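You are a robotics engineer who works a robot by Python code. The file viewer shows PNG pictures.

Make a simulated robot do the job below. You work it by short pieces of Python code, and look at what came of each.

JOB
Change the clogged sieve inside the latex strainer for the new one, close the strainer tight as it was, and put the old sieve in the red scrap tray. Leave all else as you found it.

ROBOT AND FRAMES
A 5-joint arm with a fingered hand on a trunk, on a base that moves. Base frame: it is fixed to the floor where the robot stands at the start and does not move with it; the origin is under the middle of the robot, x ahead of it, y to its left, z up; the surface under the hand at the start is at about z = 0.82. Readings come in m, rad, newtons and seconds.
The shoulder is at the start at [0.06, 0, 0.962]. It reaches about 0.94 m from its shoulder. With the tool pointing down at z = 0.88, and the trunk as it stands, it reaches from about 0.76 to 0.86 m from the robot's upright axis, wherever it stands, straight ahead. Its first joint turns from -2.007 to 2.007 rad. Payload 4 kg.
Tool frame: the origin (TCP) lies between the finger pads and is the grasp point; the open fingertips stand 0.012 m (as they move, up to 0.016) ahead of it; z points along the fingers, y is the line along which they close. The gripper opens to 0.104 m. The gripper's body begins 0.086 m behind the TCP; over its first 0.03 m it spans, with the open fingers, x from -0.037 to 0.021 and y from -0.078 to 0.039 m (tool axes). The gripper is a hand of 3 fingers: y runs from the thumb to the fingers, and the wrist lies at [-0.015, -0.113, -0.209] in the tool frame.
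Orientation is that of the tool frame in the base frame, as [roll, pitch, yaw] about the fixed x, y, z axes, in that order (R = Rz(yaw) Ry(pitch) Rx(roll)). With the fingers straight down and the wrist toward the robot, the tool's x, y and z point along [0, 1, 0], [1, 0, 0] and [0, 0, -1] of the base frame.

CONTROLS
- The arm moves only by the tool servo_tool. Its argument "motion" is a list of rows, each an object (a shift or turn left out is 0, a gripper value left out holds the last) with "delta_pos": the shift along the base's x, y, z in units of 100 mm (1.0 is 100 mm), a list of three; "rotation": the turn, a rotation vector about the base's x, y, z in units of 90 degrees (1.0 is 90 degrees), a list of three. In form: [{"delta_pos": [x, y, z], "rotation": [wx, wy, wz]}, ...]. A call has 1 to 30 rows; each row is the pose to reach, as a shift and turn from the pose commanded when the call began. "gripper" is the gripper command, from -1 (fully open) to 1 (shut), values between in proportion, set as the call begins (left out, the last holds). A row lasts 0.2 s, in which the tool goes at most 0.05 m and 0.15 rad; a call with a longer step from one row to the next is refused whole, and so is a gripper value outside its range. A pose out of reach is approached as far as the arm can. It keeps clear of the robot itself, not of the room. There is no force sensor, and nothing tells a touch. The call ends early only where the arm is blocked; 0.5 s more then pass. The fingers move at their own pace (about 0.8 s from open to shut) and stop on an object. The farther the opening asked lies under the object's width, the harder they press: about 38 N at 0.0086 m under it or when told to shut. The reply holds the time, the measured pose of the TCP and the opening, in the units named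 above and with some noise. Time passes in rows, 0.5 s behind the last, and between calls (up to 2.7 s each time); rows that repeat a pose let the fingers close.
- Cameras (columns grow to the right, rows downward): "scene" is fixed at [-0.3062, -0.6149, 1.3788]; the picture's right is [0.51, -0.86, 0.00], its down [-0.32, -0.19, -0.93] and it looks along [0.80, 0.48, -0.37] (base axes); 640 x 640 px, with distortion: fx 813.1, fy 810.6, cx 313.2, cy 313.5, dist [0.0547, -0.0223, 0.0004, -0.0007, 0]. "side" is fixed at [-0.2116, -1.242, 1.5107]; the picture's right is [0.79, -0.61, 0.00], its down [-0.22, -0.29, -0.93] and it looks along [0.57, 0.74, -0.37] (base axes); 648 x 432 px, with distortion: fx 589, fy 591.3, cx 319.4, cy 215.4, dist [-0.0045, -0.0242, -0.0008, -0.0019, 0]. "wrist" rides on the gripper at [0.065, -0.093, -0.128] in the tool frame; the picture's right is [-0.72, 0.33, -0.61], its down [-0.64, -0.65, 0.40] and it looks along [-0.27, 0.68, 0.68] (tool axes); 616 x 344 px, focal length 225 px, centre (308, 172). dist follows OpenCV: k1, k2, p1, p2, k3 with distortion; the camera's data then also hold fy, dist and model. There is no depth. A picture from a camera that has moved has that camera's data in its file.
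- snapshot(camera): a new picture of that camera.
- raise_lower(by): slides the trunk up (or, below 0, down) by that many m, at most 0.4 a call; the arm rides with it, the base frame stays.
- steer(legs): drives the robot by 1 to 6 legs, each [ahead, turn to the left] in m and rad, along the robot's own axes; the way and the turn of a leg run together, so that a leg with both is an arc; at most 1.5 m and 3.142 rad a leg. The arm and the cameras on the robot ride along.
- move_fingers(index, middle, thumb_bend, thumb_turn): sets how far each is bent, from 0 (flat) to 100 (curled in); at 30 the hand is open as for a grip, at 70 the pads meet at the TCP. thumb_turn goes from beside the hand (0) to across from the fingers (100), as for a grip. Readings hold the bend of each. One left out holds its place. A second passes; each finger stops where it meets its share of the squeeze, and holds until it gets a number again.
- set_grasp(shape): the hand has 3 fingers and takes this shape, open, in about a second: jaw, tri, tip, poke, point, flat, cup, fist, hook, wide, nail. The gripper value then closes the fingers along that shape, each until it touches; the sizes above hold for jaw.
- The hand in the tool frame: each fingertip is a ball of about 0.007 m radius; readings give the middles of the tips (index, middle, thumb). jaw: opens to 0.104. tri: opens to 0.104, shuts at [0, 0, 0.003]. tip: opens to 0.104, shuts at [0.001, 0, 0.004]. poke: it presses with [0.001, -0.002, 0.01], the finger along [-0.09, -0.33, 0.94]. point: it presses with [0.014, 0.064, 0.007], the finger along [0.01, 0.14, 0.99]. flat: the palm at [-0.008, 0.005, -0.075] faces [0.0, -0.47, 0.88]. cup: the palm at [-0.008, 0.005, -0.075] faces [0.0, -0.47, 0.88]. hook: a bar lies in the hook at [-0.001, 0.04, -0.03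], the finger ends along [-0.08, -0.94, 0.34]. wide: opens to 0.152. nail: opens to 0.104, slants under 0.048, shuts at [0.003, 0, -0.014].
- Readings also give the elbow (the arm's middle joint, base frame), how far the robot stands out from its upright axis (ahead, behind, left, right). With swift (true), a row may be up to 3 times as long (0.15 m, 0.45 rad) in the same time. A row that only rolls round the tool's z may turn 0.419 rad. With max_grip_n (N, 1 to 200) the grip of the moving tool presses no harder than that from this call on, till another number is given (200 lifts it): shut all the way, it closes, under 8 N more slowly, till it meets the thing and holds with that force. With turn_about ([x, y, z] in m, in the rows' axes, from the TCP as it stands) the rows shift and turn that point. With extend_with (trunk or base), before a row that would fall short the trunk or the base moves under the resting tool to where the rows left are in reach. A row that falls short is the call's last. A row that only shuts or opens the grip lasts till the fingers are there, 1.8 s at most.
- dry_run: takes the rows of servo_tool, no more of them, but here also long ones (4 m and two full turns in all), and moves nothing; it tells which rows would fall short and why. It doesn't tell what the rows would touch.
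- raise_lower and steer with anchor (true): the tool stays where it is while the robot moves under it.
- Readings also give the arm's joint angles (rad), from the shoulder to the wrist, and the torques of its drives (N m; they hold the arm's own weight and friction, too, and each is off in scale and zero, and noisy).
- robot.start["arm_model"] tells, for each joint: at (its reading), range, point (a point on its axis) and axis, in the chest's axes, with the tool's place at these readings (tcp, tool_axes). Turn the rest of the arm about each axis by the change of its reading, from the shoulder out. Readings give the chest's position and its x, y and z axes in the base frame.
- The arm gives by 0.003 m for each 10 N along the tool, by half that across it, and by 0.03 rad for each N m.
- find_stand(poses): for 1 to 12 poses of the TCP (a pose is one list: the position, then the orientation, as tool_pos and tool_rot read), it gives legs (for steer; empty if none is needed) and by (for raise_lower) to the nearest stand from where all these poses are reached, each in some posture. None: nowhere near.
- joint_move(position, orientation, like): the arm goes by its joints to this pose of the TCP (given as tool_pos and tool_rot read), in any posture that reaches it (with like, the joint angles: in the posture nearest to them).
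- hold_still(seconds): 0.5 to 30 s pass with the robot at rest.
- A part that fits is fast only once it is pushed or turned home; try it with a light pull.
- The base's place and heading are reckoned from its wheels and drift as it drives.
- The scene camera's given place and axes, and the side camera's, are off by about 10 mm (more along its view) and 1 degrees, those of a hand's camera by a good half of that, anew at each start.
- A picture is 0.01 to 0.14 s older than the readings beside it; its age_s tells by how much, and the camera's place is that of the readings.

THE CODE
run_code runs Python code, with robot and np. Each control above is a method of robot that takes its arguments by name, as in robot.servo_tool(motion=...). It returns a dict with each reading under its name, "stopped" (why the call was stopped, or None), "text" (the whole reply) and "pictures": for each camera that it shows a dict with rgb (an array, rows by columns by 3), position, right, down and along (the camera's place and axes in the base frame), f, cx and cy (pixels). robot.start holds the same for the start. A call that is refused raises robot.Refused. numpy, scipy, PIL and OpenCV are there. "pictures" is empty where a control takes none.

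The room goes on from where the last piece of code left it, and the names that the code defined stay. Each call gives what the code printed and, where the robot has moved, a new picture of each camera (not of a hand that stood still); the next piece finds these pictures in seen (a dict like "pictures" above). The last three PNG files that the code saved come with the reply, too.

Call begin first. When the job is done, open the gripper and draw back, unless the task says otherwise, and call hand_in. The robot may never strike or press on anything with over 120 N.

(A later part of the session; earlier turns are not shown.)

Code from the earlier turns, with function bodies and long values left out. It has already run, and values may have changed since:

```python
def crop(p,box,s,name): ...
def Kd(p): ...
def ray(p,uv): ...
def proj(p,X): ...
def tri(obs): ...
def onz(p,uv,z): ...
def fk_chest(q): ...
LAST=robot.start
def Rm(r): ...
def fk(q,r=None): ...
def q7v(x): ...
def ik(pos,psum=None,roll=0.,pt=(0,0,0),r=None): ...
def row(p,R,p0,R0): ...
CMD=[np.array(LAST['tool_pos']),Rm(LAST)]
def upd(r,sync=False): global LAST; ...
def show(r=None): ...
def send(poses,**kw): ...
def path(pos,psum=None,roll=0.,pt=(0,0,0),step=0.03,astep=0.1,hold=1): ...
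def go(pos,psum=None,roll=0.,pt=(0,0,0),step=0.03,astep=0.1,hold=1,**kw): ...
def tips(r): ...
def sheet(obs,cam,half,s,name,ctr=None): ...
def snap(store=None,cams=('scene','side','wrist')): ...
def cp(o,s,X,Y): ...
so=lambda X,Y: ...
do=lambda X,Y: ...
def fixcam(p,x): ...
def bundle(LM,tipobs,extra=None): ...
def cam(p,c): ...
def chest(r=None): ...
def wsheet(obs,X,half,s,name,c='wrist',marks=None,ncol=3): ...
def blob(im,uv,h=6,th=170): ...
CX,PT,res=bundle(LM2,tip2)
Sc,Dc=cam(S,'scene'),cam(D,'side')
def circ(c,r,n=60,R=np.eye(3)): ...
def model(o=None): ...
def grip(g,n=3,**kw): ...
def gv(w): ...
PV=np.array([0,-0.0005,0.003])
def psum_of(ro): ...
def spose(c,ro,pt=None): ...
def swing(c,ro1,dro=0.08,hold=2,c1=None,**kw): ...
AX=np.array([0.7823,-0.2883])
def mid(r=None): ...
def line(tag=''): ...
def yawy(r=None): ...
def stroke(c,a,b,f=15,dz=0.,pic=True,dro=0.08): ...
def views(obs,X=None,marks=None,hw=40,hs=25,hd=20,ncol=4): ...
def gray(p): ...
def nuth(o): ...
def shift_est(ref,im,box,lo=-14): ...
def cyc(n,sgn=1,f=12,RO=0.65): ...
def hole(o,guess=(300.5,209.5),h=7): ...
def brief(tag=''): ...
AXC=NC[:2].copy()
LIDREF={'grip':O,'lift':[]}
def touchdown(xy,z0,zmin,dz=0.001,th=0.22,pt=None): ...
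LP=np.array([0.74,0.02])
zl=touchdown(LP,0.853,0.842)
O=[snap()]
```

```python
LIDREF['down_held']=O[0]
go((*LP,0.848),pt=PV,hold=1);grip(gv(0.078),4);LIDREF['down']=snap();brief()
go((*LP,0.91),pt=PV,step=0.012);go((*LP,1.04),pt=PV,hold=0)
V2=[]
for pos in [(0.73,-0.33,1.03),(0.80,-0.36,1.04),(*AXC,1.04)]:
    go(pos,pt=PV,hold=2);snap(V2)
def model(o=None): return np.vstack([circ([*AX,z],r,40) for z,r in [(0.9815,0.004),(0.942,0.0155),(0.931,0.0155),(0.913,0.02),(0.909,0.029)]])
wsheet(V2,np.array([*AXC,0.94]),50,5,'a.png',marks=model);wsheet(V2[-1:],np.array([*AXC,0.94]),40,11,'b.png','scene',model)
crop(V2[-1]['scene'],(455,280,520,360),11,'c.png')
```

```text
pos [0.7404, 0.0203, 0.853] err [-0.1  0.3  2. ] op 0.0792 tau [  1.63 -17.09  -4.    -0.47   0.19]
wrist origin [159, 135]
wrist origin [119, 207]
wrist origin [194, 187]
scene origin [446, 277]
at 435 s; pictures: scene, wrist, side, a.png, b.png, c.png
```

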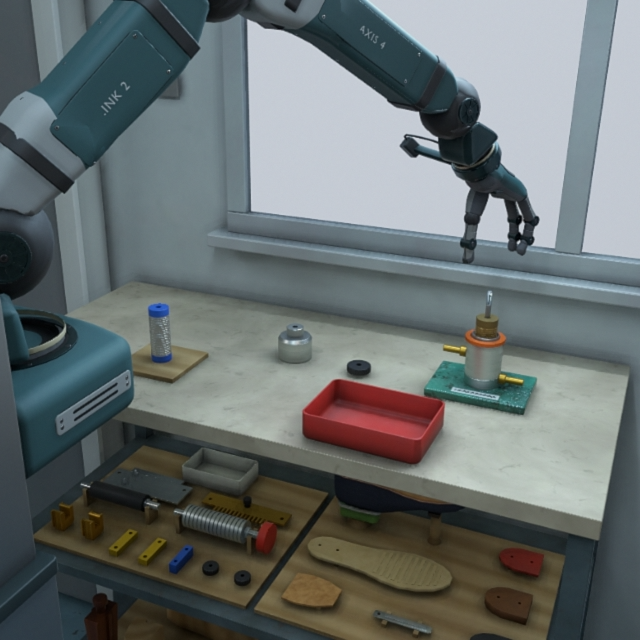

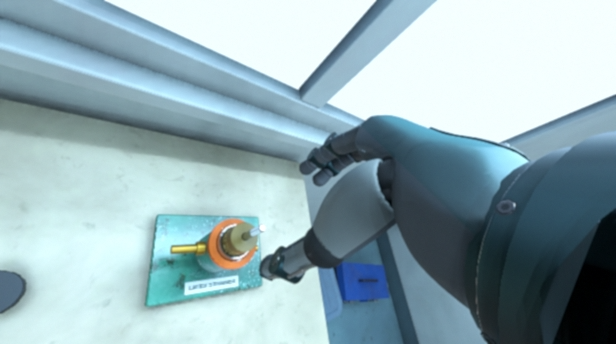

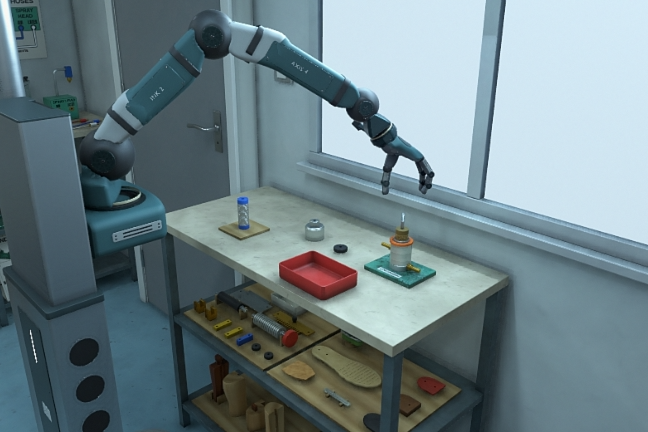

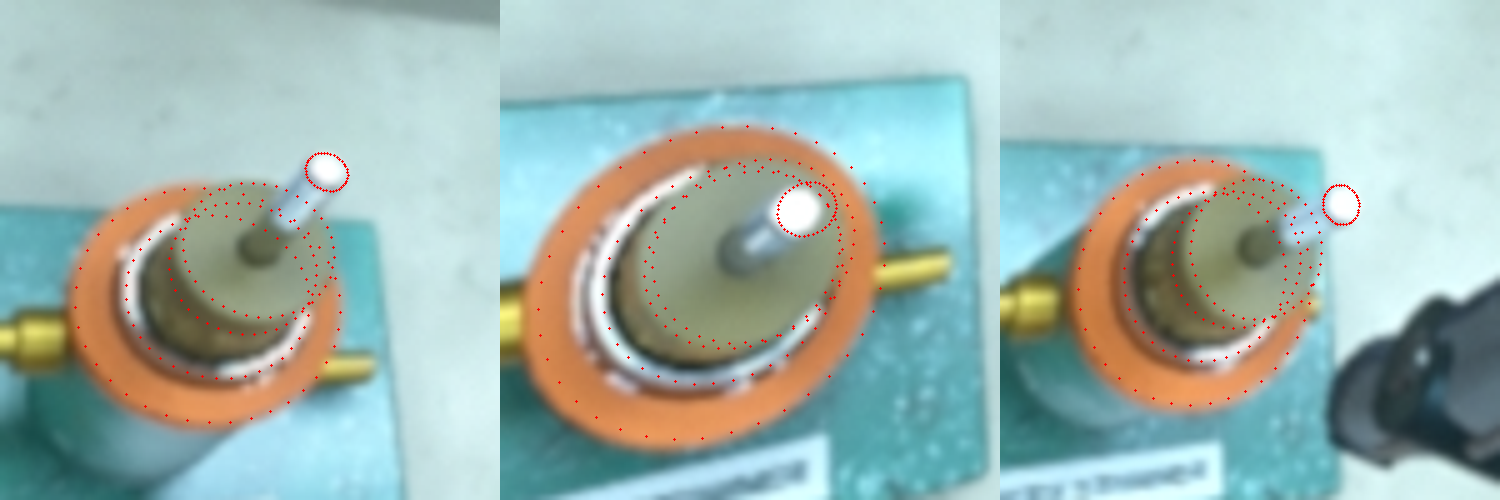

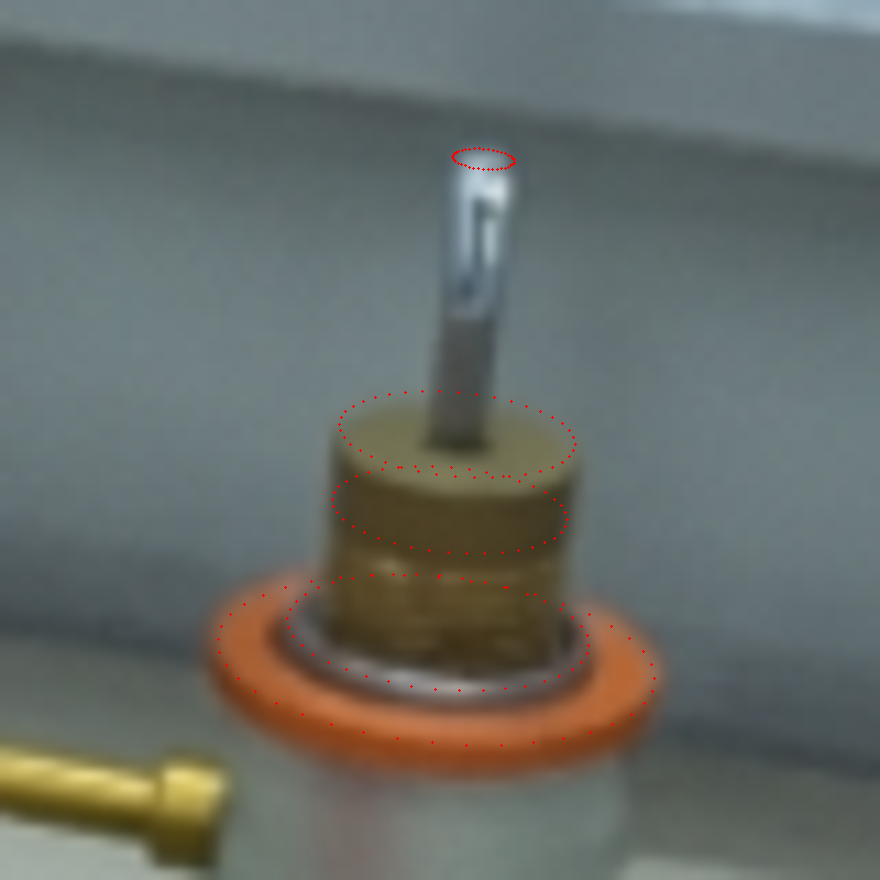

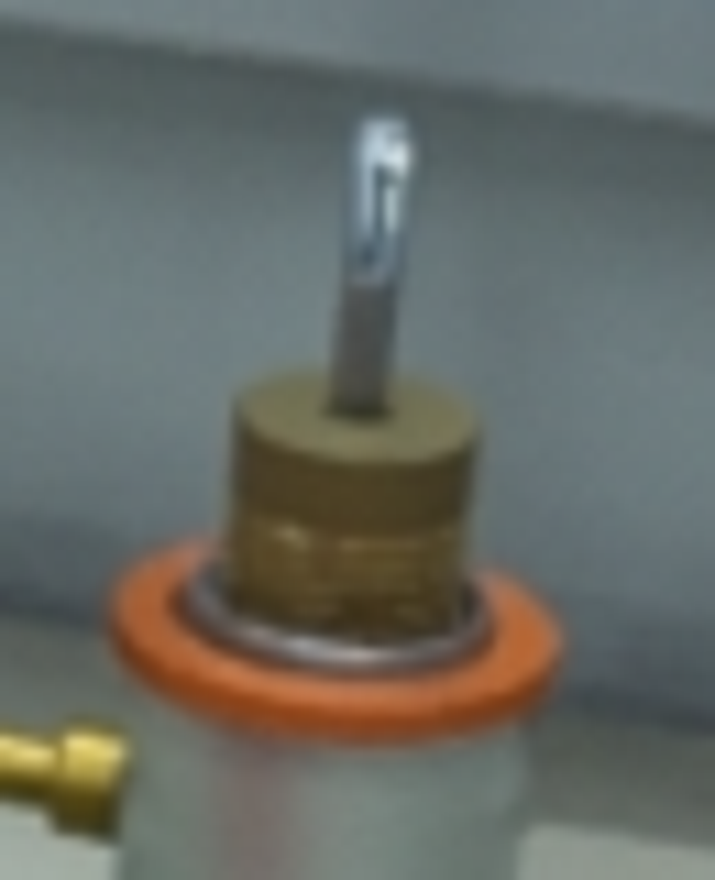

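```python
grip(gv(0.052),3)
go((*AXC,0.99),pt=PV,step=0.015,hold=0);go((*AXC,0.933),pt=PV,step=0.008,hold=2);brief();O=[snap()]
grip(1,6,max_grip_n=10);brief();print(LAST['fingertips']);snap(O)
go((*AXC,0.945),pt=PV,step=0.002,hold=2);brief();snap(O)
OLDREF={'grip':O}
wsheet(O,np.array([*AXC,0.935]),50,5,'a.png');wsheet(O,np.array([*AXC,0.95]),50,5,'b.png','scene')
```

```text
pos [0.7812, -0.2875, 0.9374] err [-1.2  0.2  1.4] op 0.0518 tau [  1.51 -19.78  -6.86  -0.41   0.19]
 pos [0.7816, -0.2879, 0.9372] err [-0.8 -0.2  1.2] op 0.0235 tau [  1.51 -19.15  -6.49  -0.39   0.14]
[[0.0087, 0.0182, 0.0038], [-0.0099, 0.0179, 0.0041], [-0.0002, -0.0214, 0.0028]]
 pos [0.7817, -0.2871, 0.9475] err [-0.7  0.6 -0.5] op 0.0228 tau [  1.71 -19.34  -6.94  -0.48   0.19]
wrist origin [247, 159]
wrist origin [246, 159]
wrist origin [238, 164]
scene origin [437, 261]
scene origin [437, 261]
scene origin [437, 261]
at 445 s; pictures: scene, wrist, side, a.png, b.png
```

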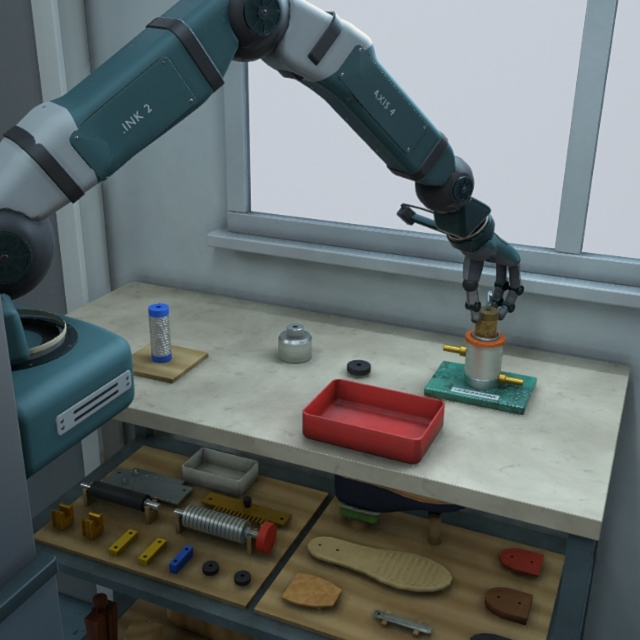

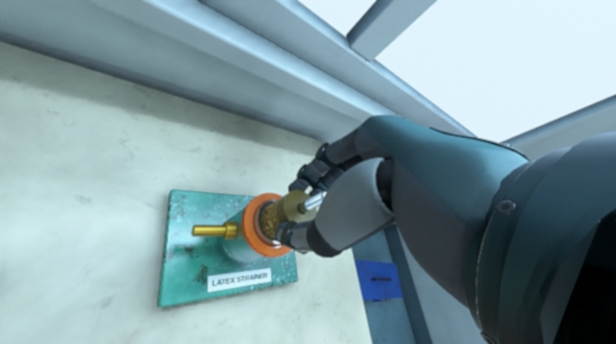

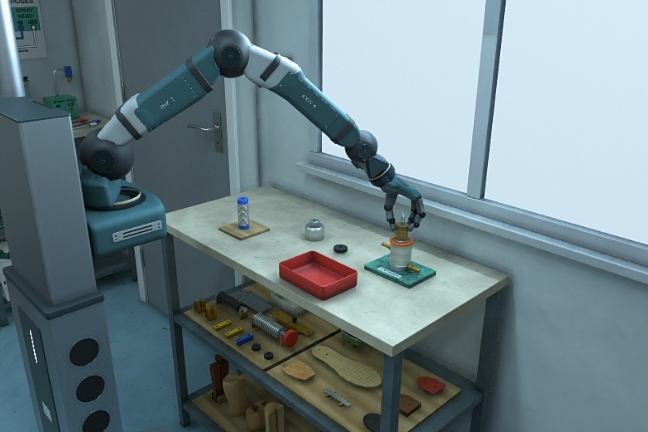

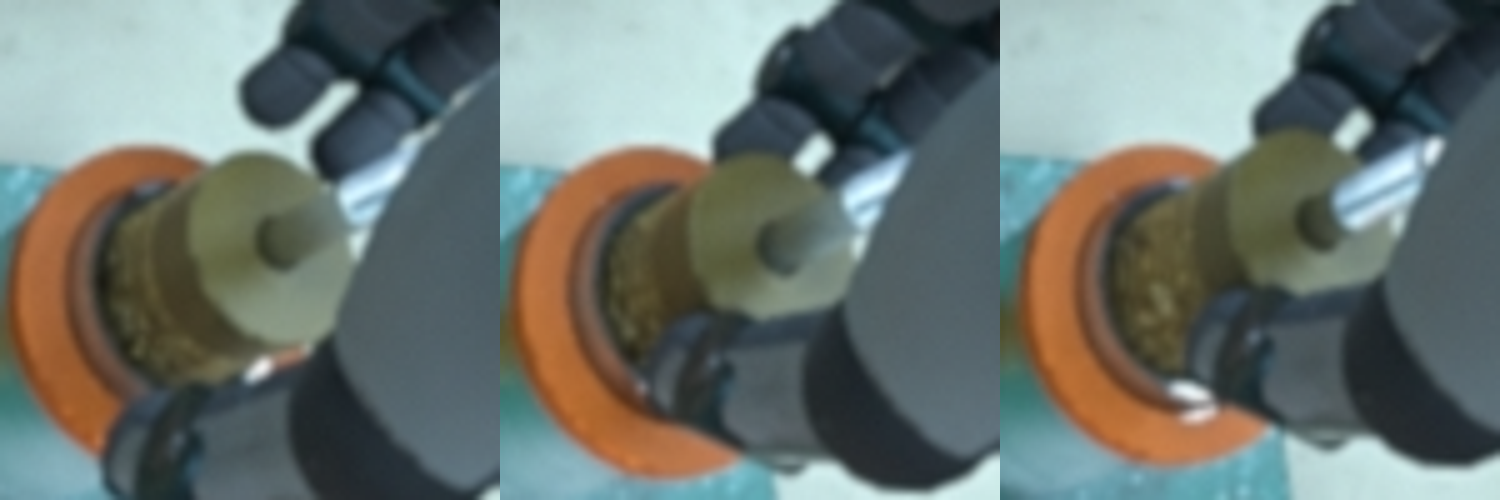

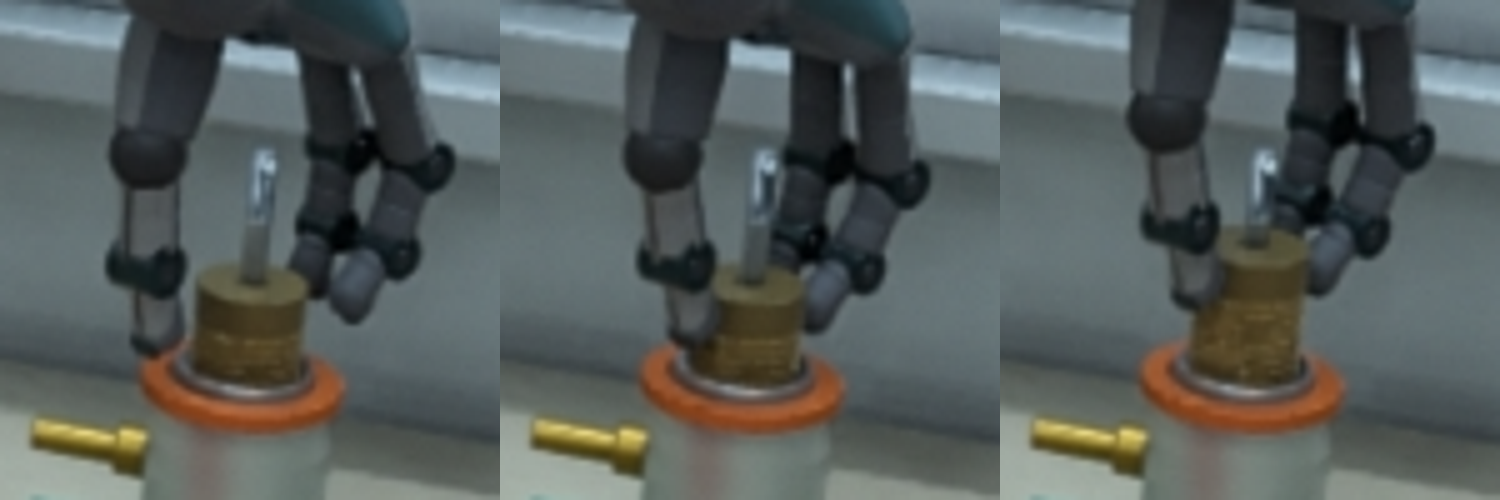

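```python
O=OLDREF['lift']=[]
for z in (0.975,1.005,1.035,1.06,1.075,1.095):
    go((*AXC,z),pt=PV,step=0.004,hold=2);brief(z);snap(O)
    if LAST['stopped']: break
print(LAST['fingertips'])
wsheet(O,np.array([*AXC,1.0]),60,4,'a.png');wsheet(O,np.array([*AXC,1.0]),75,3,'b.png','scene');wsheet(O,np.array([*AXC,1.0]),50,5,'c.png','side')
```

```text
0.975 pos [0.7826, -0.2872, 0.9804] err [0.2 0.5 2.4] op 0.0228 tau [  1.57 -18.87  -7.09  -0.56   0.18]
1.005 pos [0.781, -0.287, 1.0099] err [-1.4  0.7  1.9] op 0.0228 tau [  1.26 -18.99  -7.76  -0.55   0.19]
1.035 pos [0.7803, -0.2882, 1.0391] err [-2.1 -0.5  1.1] op 0.0228 tau [  1.74 -18.94  -7.94  -0.51   0.16]
1.06 pos [0.7814, -0.2872, 1.0636] err [-1.   0.5  0.6] op 0.0228 tau [  1.79 -18.09  -8.17  -0.56   0.24]
1.075 pos [0.7827, -0.2869, 1.0787] err [0.3 0.8 0.7] op 0.0222 tau [  1.86 -18.65  -8.21  -0.54   0.19]
1.095 pos [0.7826, -0.2884, 1.0992] err [ 0.2 -0.7  1.2] op 0.0222 tau [  1.55 -17.86  -8.33  -0.53   0.19]
[[0.0087, 0.0182, 0.0038], [-0.0094, 0.0167, 0.0042], [0.0013, -0.0204, 0.0039]]
wrist origin [256, 141]
wrist origin [230, 152]
wrist origin [213, 161]
wrist origin [201, 167]
wrist origin [195, 172]
wrist origin [187, 177]
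scene origin [415, 204]
scene origin [415, 204]
scene origin [415, 204]
scene origin [415, 204]
scene origin [415, 204]
scene origin [415, 204]
side origin [353, 156]
side origin [353, 156]
side origin [353, 156]
side origin [353, 156]
side origin [353, 156]
side origin [353, 156]
at 456 s; pictures: scene, wrist, side, a.png, b.png, c.png
```

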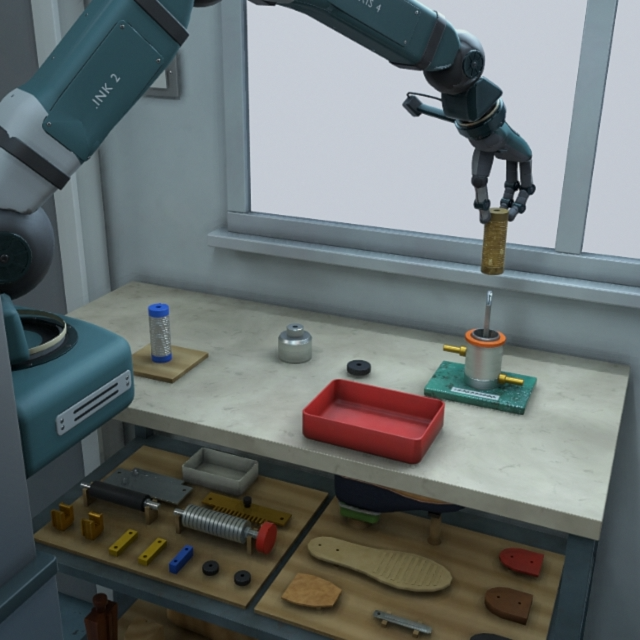

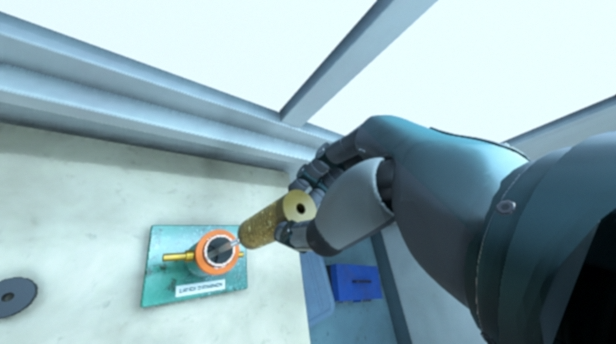

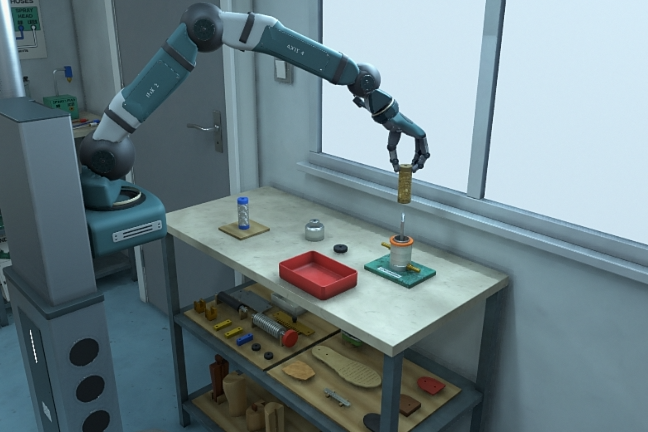

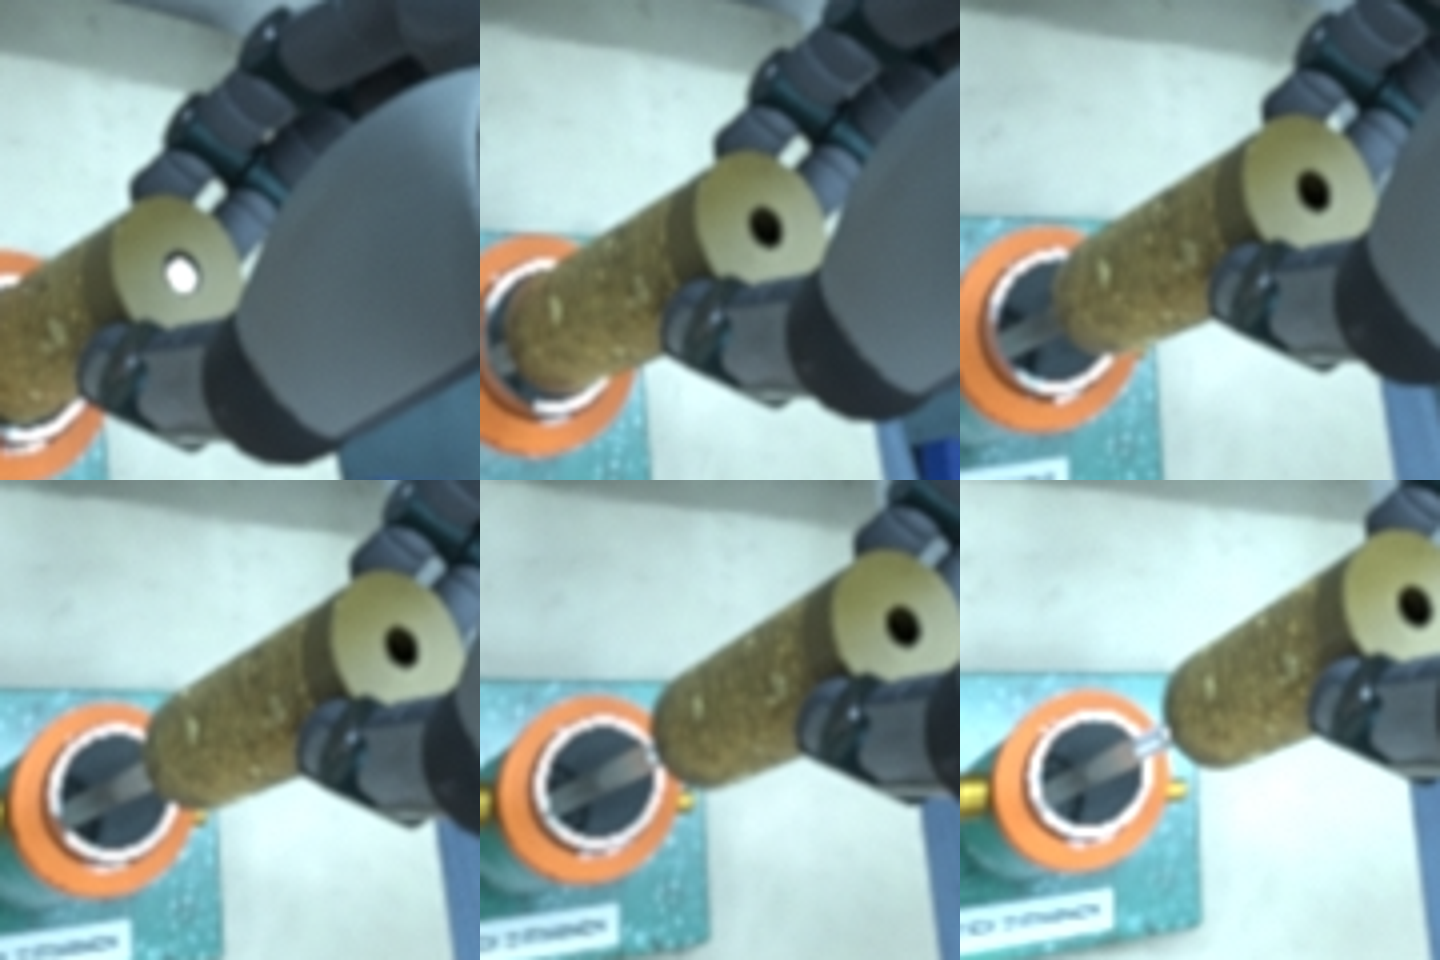

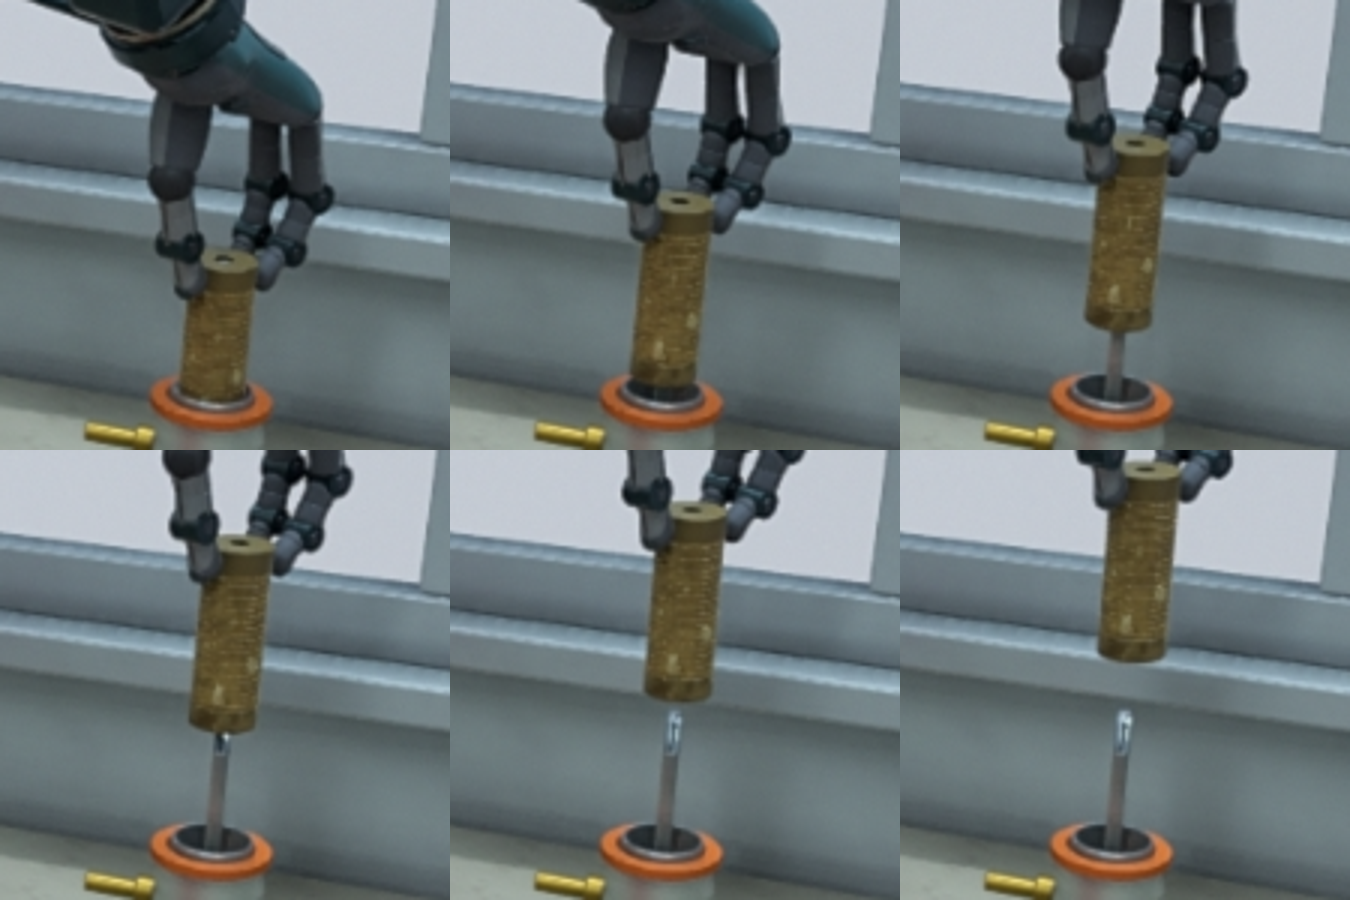

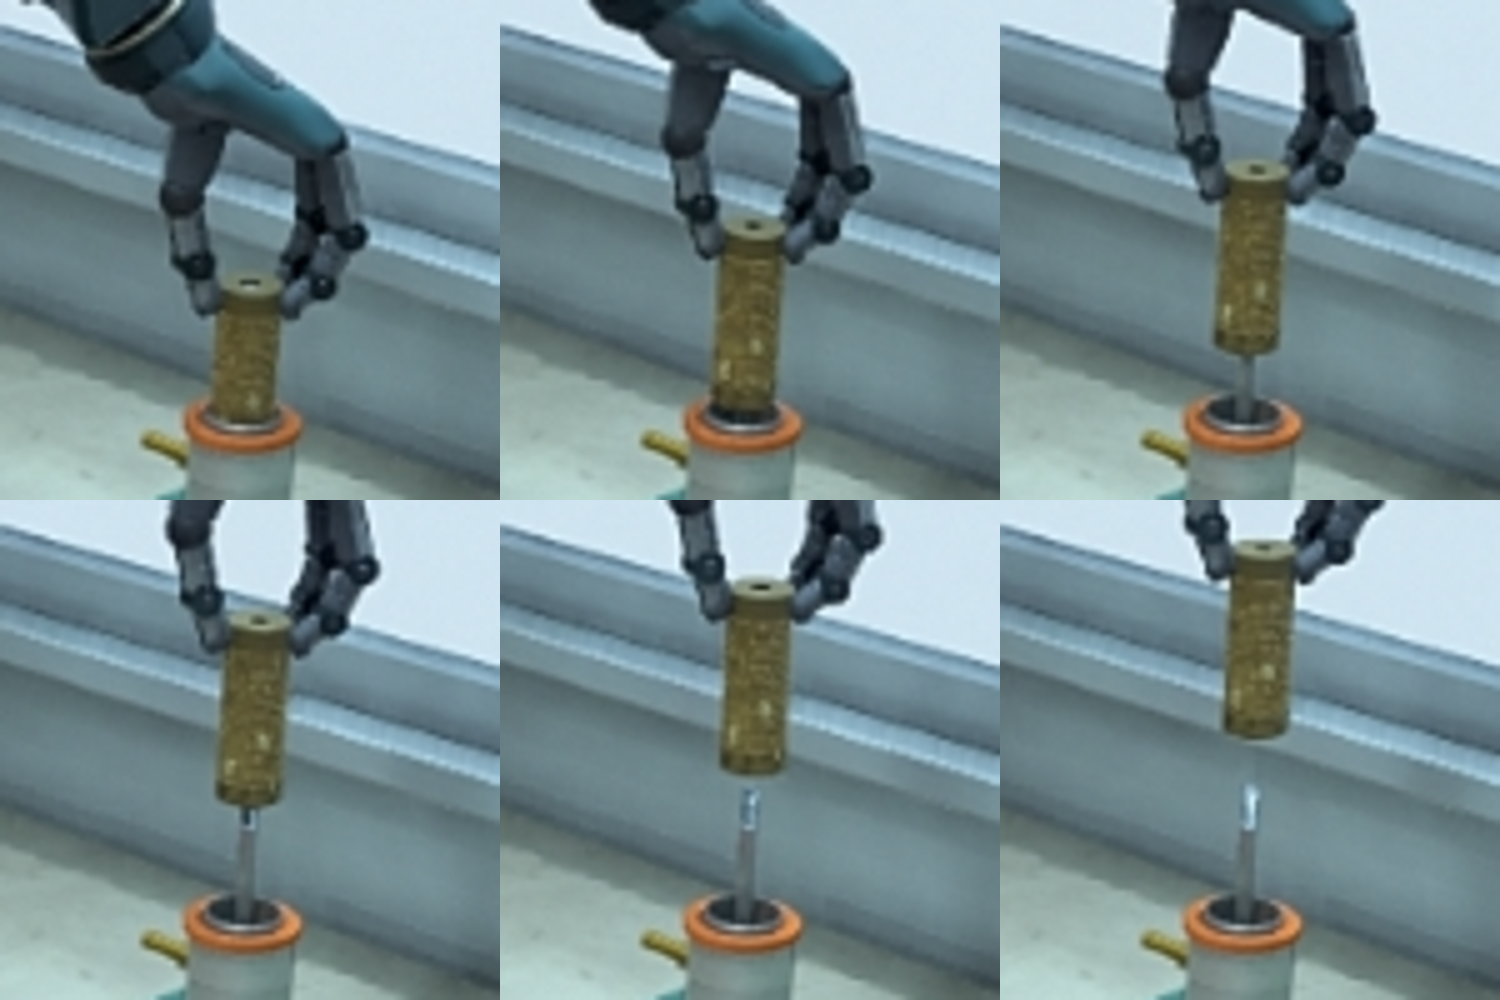

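```python
TC=[]
for a,b in [((302,412),(278.5,262.5)),((335,378),(313,250)),((445,401),(358,272)),((419,442),(324,287.5))]:
    X,e=tri([(Sc,a),(Dc,b)]);print(X,e);TC.append(X)
TP=np.mean(TC,0)[:2];print(TP)
go((*AXC,1.105),pt=PV,step=0.008,hold=0);go((*TP,1.09),pt=PV,step=0.015);go((*TP,0.97),pt=PV,step=0.015,hold=2);brief()
```

```text
[ 0.5207 -0.1257  0.8579] [array([ 0. , -0.2]), array([-0. ,  0.1])]
[ 0.6373 -0.1133  0.8559] [array([0. , 0.1]), array([-0., -0.])]
[ 0.6479 -0.2812  0.858 ] [array([0. , 0.7]), array([ 0.1, -0.4])]
[ 0.5371 -0.2896  0.8535] [array([ 0. , -0.4]), array([-0.1,  0.3])]
[ 0.5857 -0.2025]
 pos [0.5849, -0.2021, 0.9734] err [-1.3  0.6  0.4] op 0.0245 tau [  1.79 -12.54  -5.14  -0.52   0.19]
at 462 s; pictures: scene, wrist, side
```

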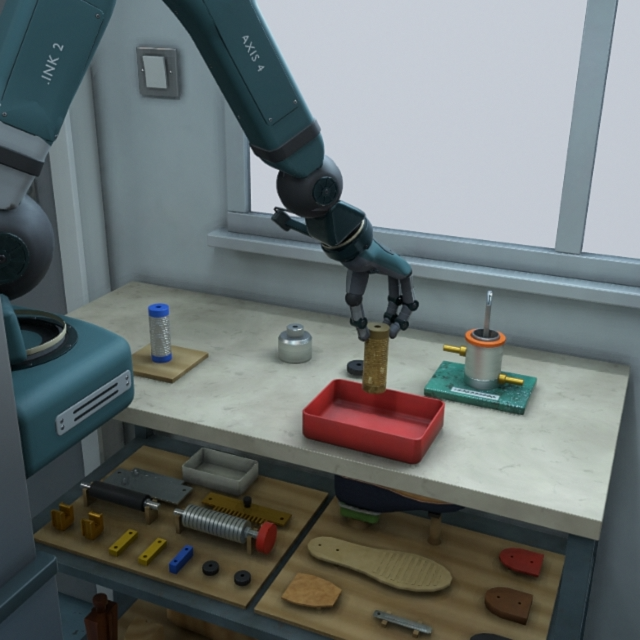

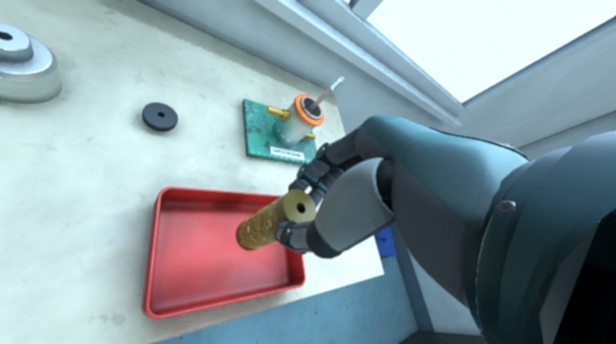

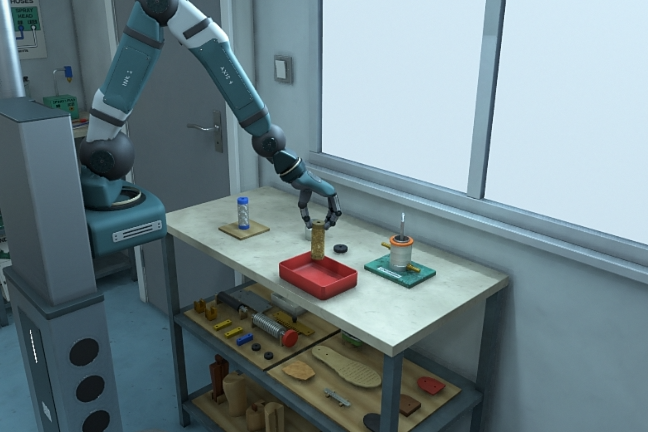

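```python
o=snap();print(LAST['fingertips'])
go((*TP,0.925),pt=PV,step=0.012,hold=0)
zt_=touchdown(TP,0.913,0.897);print(zt_)
O=[OLDREF['lift'][-1],o,snap()]
crop(np.hstack([x['wrist']['rgb'][170:270,220:330] for x in O]),(0,0,330,100),5,'a.png');wsheet(O[-1:],np.array([*TP,0.87]),80,4,'b.png','scene')
```

```text
[[0.0087, 0.0182, 0.0038], [-0.0094, 0.0167, 0.0042], [0.0007, -0.0205, 0.0027]]
0.913 pos [0.584, -0.2019, 0.9161] err [-2.2  0.8  0.1] op 0.0245 tau [  1.35 -13.21  -4.21  -0.62   0.18]
0.912 pos [0.5857, -0.2015, 0.9149] err [-0.5  1.2 -0.1] op 0.0245 tau [  1.28 -12.86  -4.18  -0.6    0.2 ]
0.911 pos [0.5857, -0.2014, 0.9146] err [-0.5  1.3  0.6] op 0.0241 tau [  1.55 -12.83  -4.1   -0.59   0.23]
0.91 pos [0.5855, -0.2019, 0.9142] err [-0.7  0.8  1.2] op 0.0239 tau [  1.25 -12.78  -4.43  -0.63   0.18]
0.909 pos [0.5857, -0.2025, 0.9132] err [-0.5  0.2  1.2] op 0.0239 tau [  1.75 -13.11  -4.2   -0.65   0.12]
0.908 pos [0.5851, -0.2017, 0.9119] err [-1.1  1.   0.9] op 0.0239 tau [  1.51 -12.83  -4.17  -0.63   0.19]
0.907 pos [0.5832, -0.2021, 0.9105] err [-3.   0.6  0.5] op 0.0239 tau [  1.57 -13.14  -3.85  -0.33   0.14]
0.906 pos [0.5831, -0.202, 0.9102] err [-3.1  0.7  1.2] op 0.0239 tau [  1.3  -13.04  -2.98  -0.22   0.15]
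0.905 pos [0.5831, -0.2018, 0.9101] err [-3.1  0.9  2.1] op 0.0239 tau [  1.19 -12.2   -2.93  -0.27   0.07]
0.905
scene origin [295, 318]
at 469 s; pictures: scene, wrist, side, a.png, b.png
```

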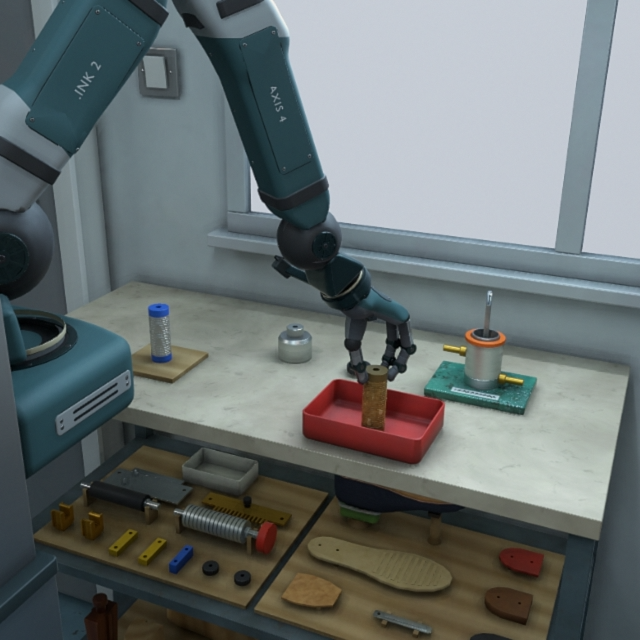

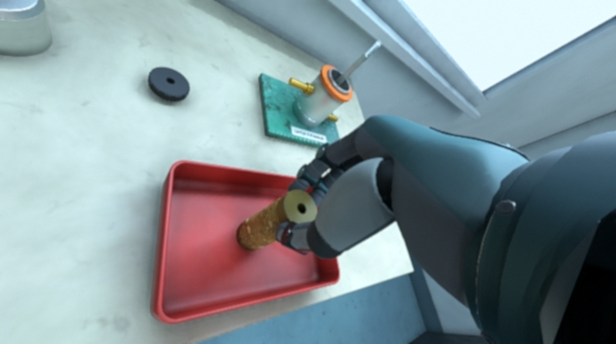

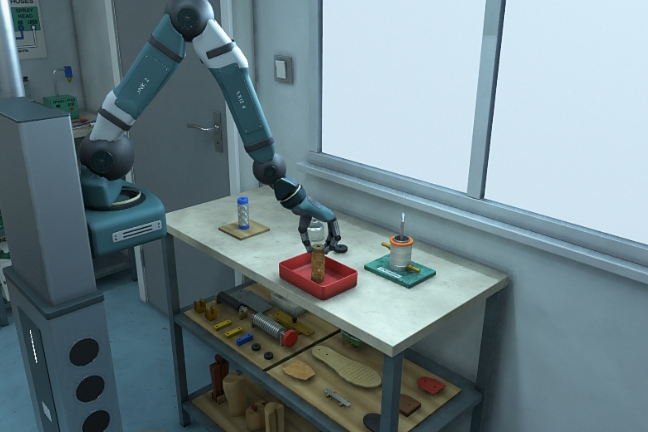

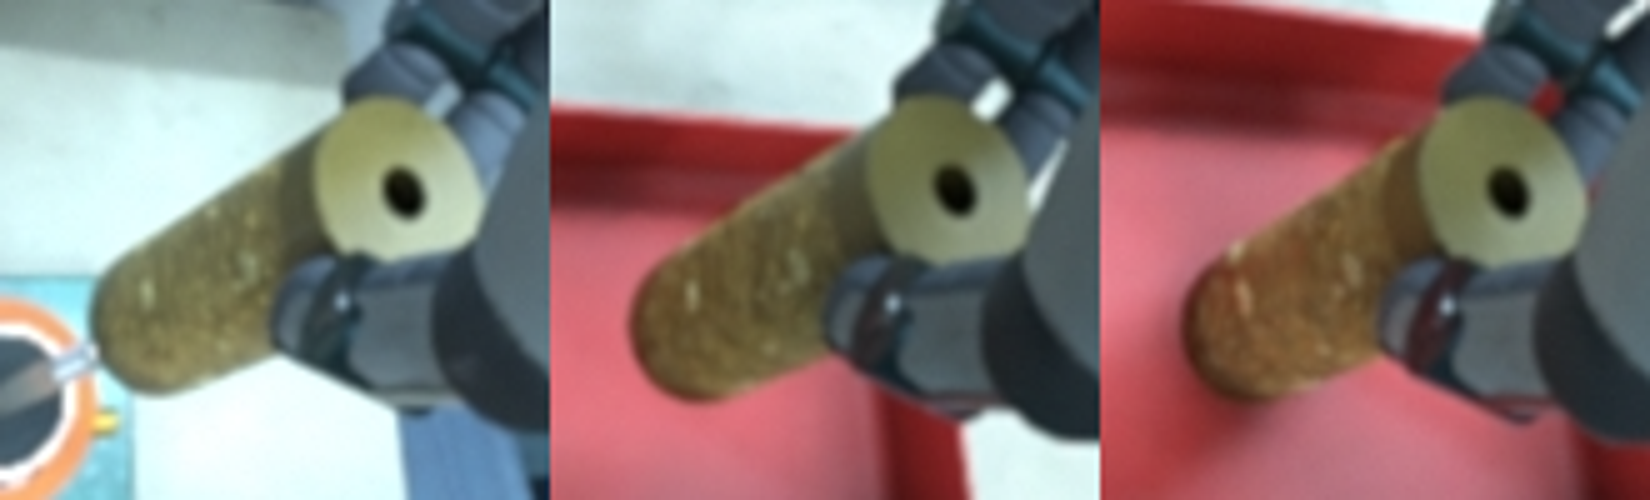

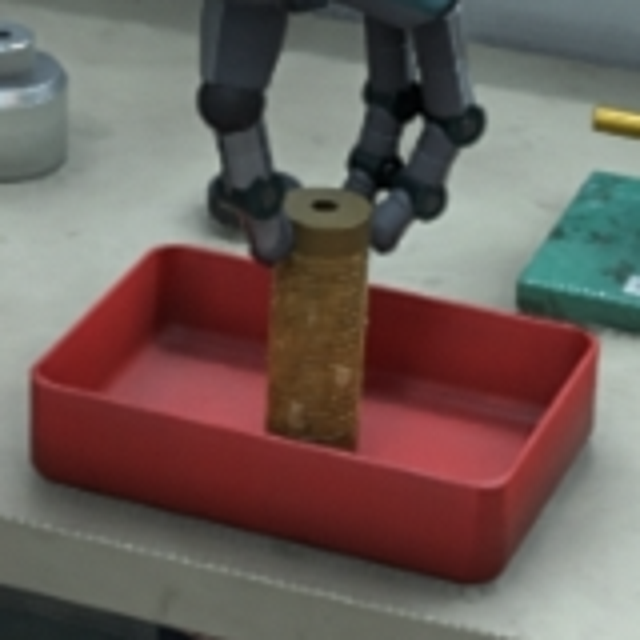

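```python
go((TP[0]-0.001,TP[1],0.9065),pt=PV,hold=1);grip(gv(0.036),3);grip(gv(0.055),3);brief()
go((TP[0]-0.001,TP[1],0.96),pt=PV,step=0.008,hold=0);go((*TP,1.0),pt=PV,hold=1);o=snap()
wsheet([o],np.array([*TP,0.87]),80,4,'b.png','scene')
SP=PT['sieve'][:2].copy()
V3=[]
go((0.60,0.05,1.0),pt=PV)
for pos,ro in [((0.56,0.11,0.97),0),((0.63,0.12,0.97),0),((*SP,0.98),0),((*SP,0.95),0)]:
    go(pos,pt=PV,hold=2);snap(V3)
wsheet(V3,PT['sieve']-[0,0,0.02],50,5,'a.png',ncol=2)
wsheet(V3[-1:],PT['sieve']-[0,0,0.02],60,6,'c.png','scene',lambda o:tips(o['r']))
```

```text
pos [0.5831, -0.2018, 0.91] err [-2.1  0.9  0.5] op 0.0534 tau [  1.45 -13.24  -3.74  -0.46   0.19]
scene origin [295, 318]
wrist origin [185, 104]
wrist origin [139, 149]
wrist origin [202, 184]
wrist origin [216, 176]
scene origin [99, 258]
at 482 s; pictures: scene, wrist, side, b.png, a.png, c.png
```

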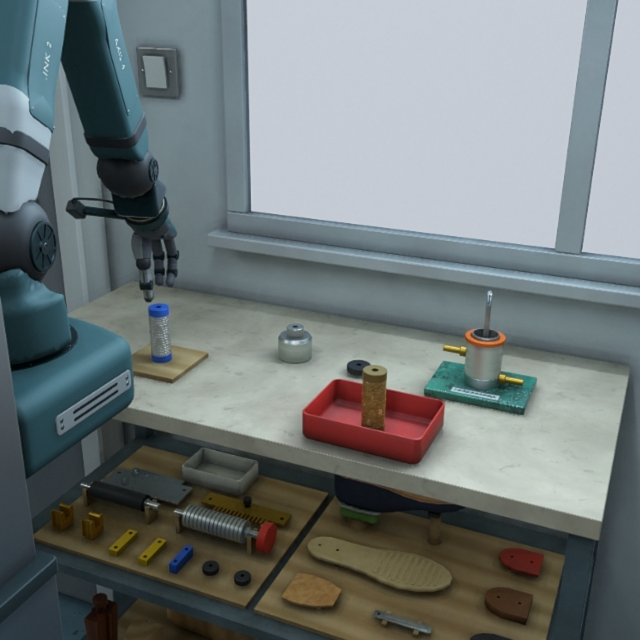

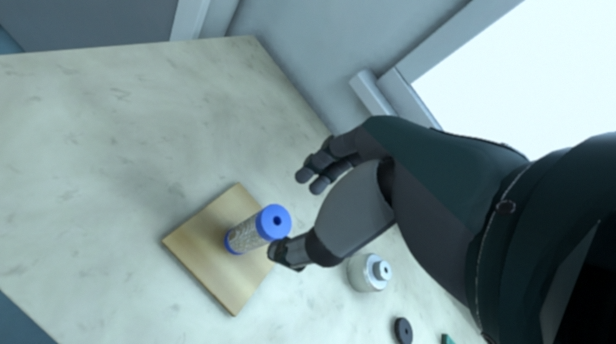

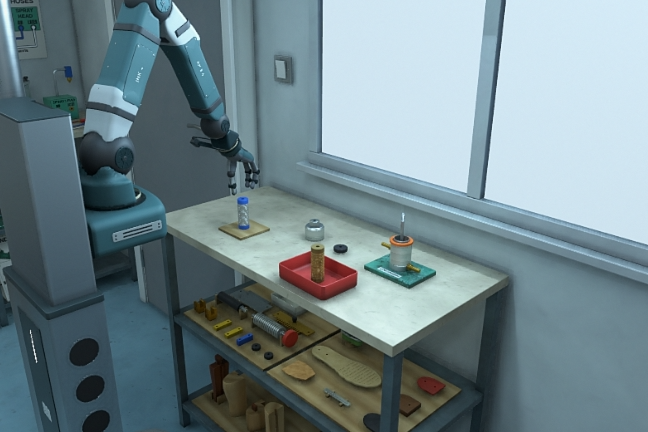

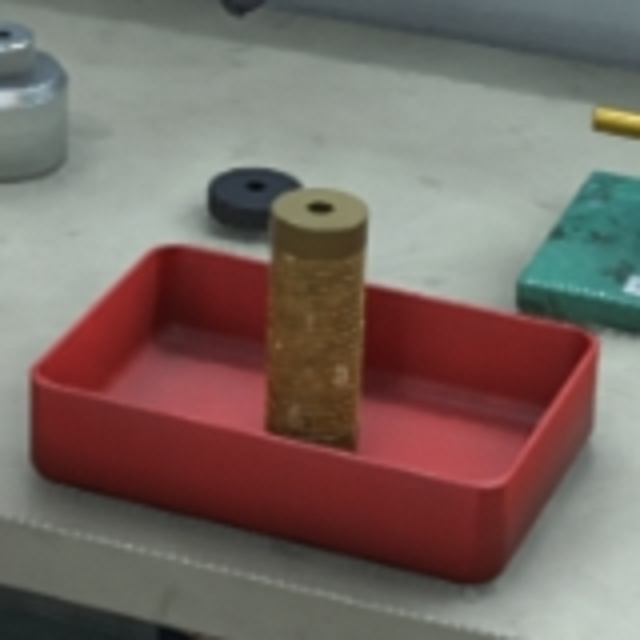

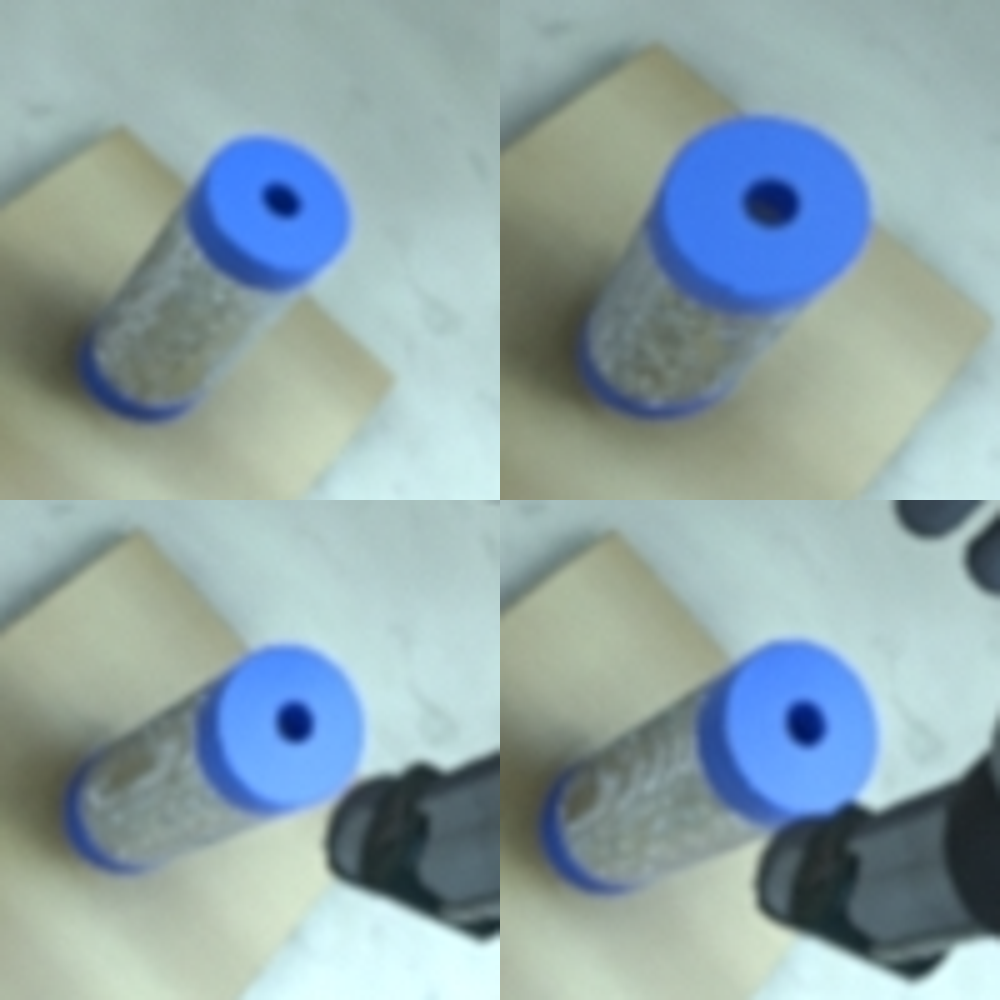

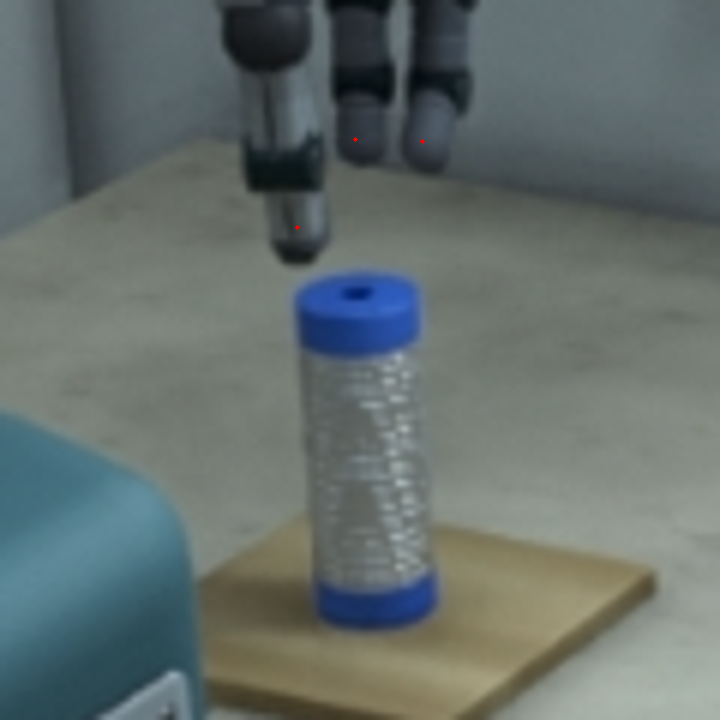

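```python
ob=[(cam(o['wrist'],'wrist'),cp(g,5,*p)) for o,g,p in zip(V3,[(185,104),(139,149),(202,184),(216,176)],[(282,200),(272,203),(294,222),(305,223)])]
X,e=tri(ob);print(X,e)
# same relation of hand to sieve as with the old one
SP=X[:2].copy();ZS=X[2]
go((*SP,ZS+0.02),pt=PV,hold=0);go((*SP,ZS-0.0065),pt=PV,step=0.006,hold=3);brief();O=[snap()];print(hole(O[-1]),[hole(x) for x in OLDREF['lift'][1:3]])
wsheet(O,np.array([*SP,ZS]),50,6,'a.png');wsheet(O,np.array([*SP,ZS-0.02]),50,6,'b.png','scene',lambda o:tips(o['r']))
```

```text
[0.602  0.1898 0.9229] [array([0.1, 0.1]), array([-0.3,  0.3]), array([0.3, 0.2]), array([-0.2, -0.6])]
 pos [0.6015, 0.192, 0.9211] err [-1.   2.1  1.7] op 0.0537 tau [  1.44 -12.87  -4.26  -0.48   0.22]
[300.0234 210.2766] [array([301.0045, 208.5499]), array([300.9349, 208.4967])]
wrist origin [250, 161]
scene origin [107, 266]
at 484 s; pictures: scene, wrist, side, a.png, b.png
```

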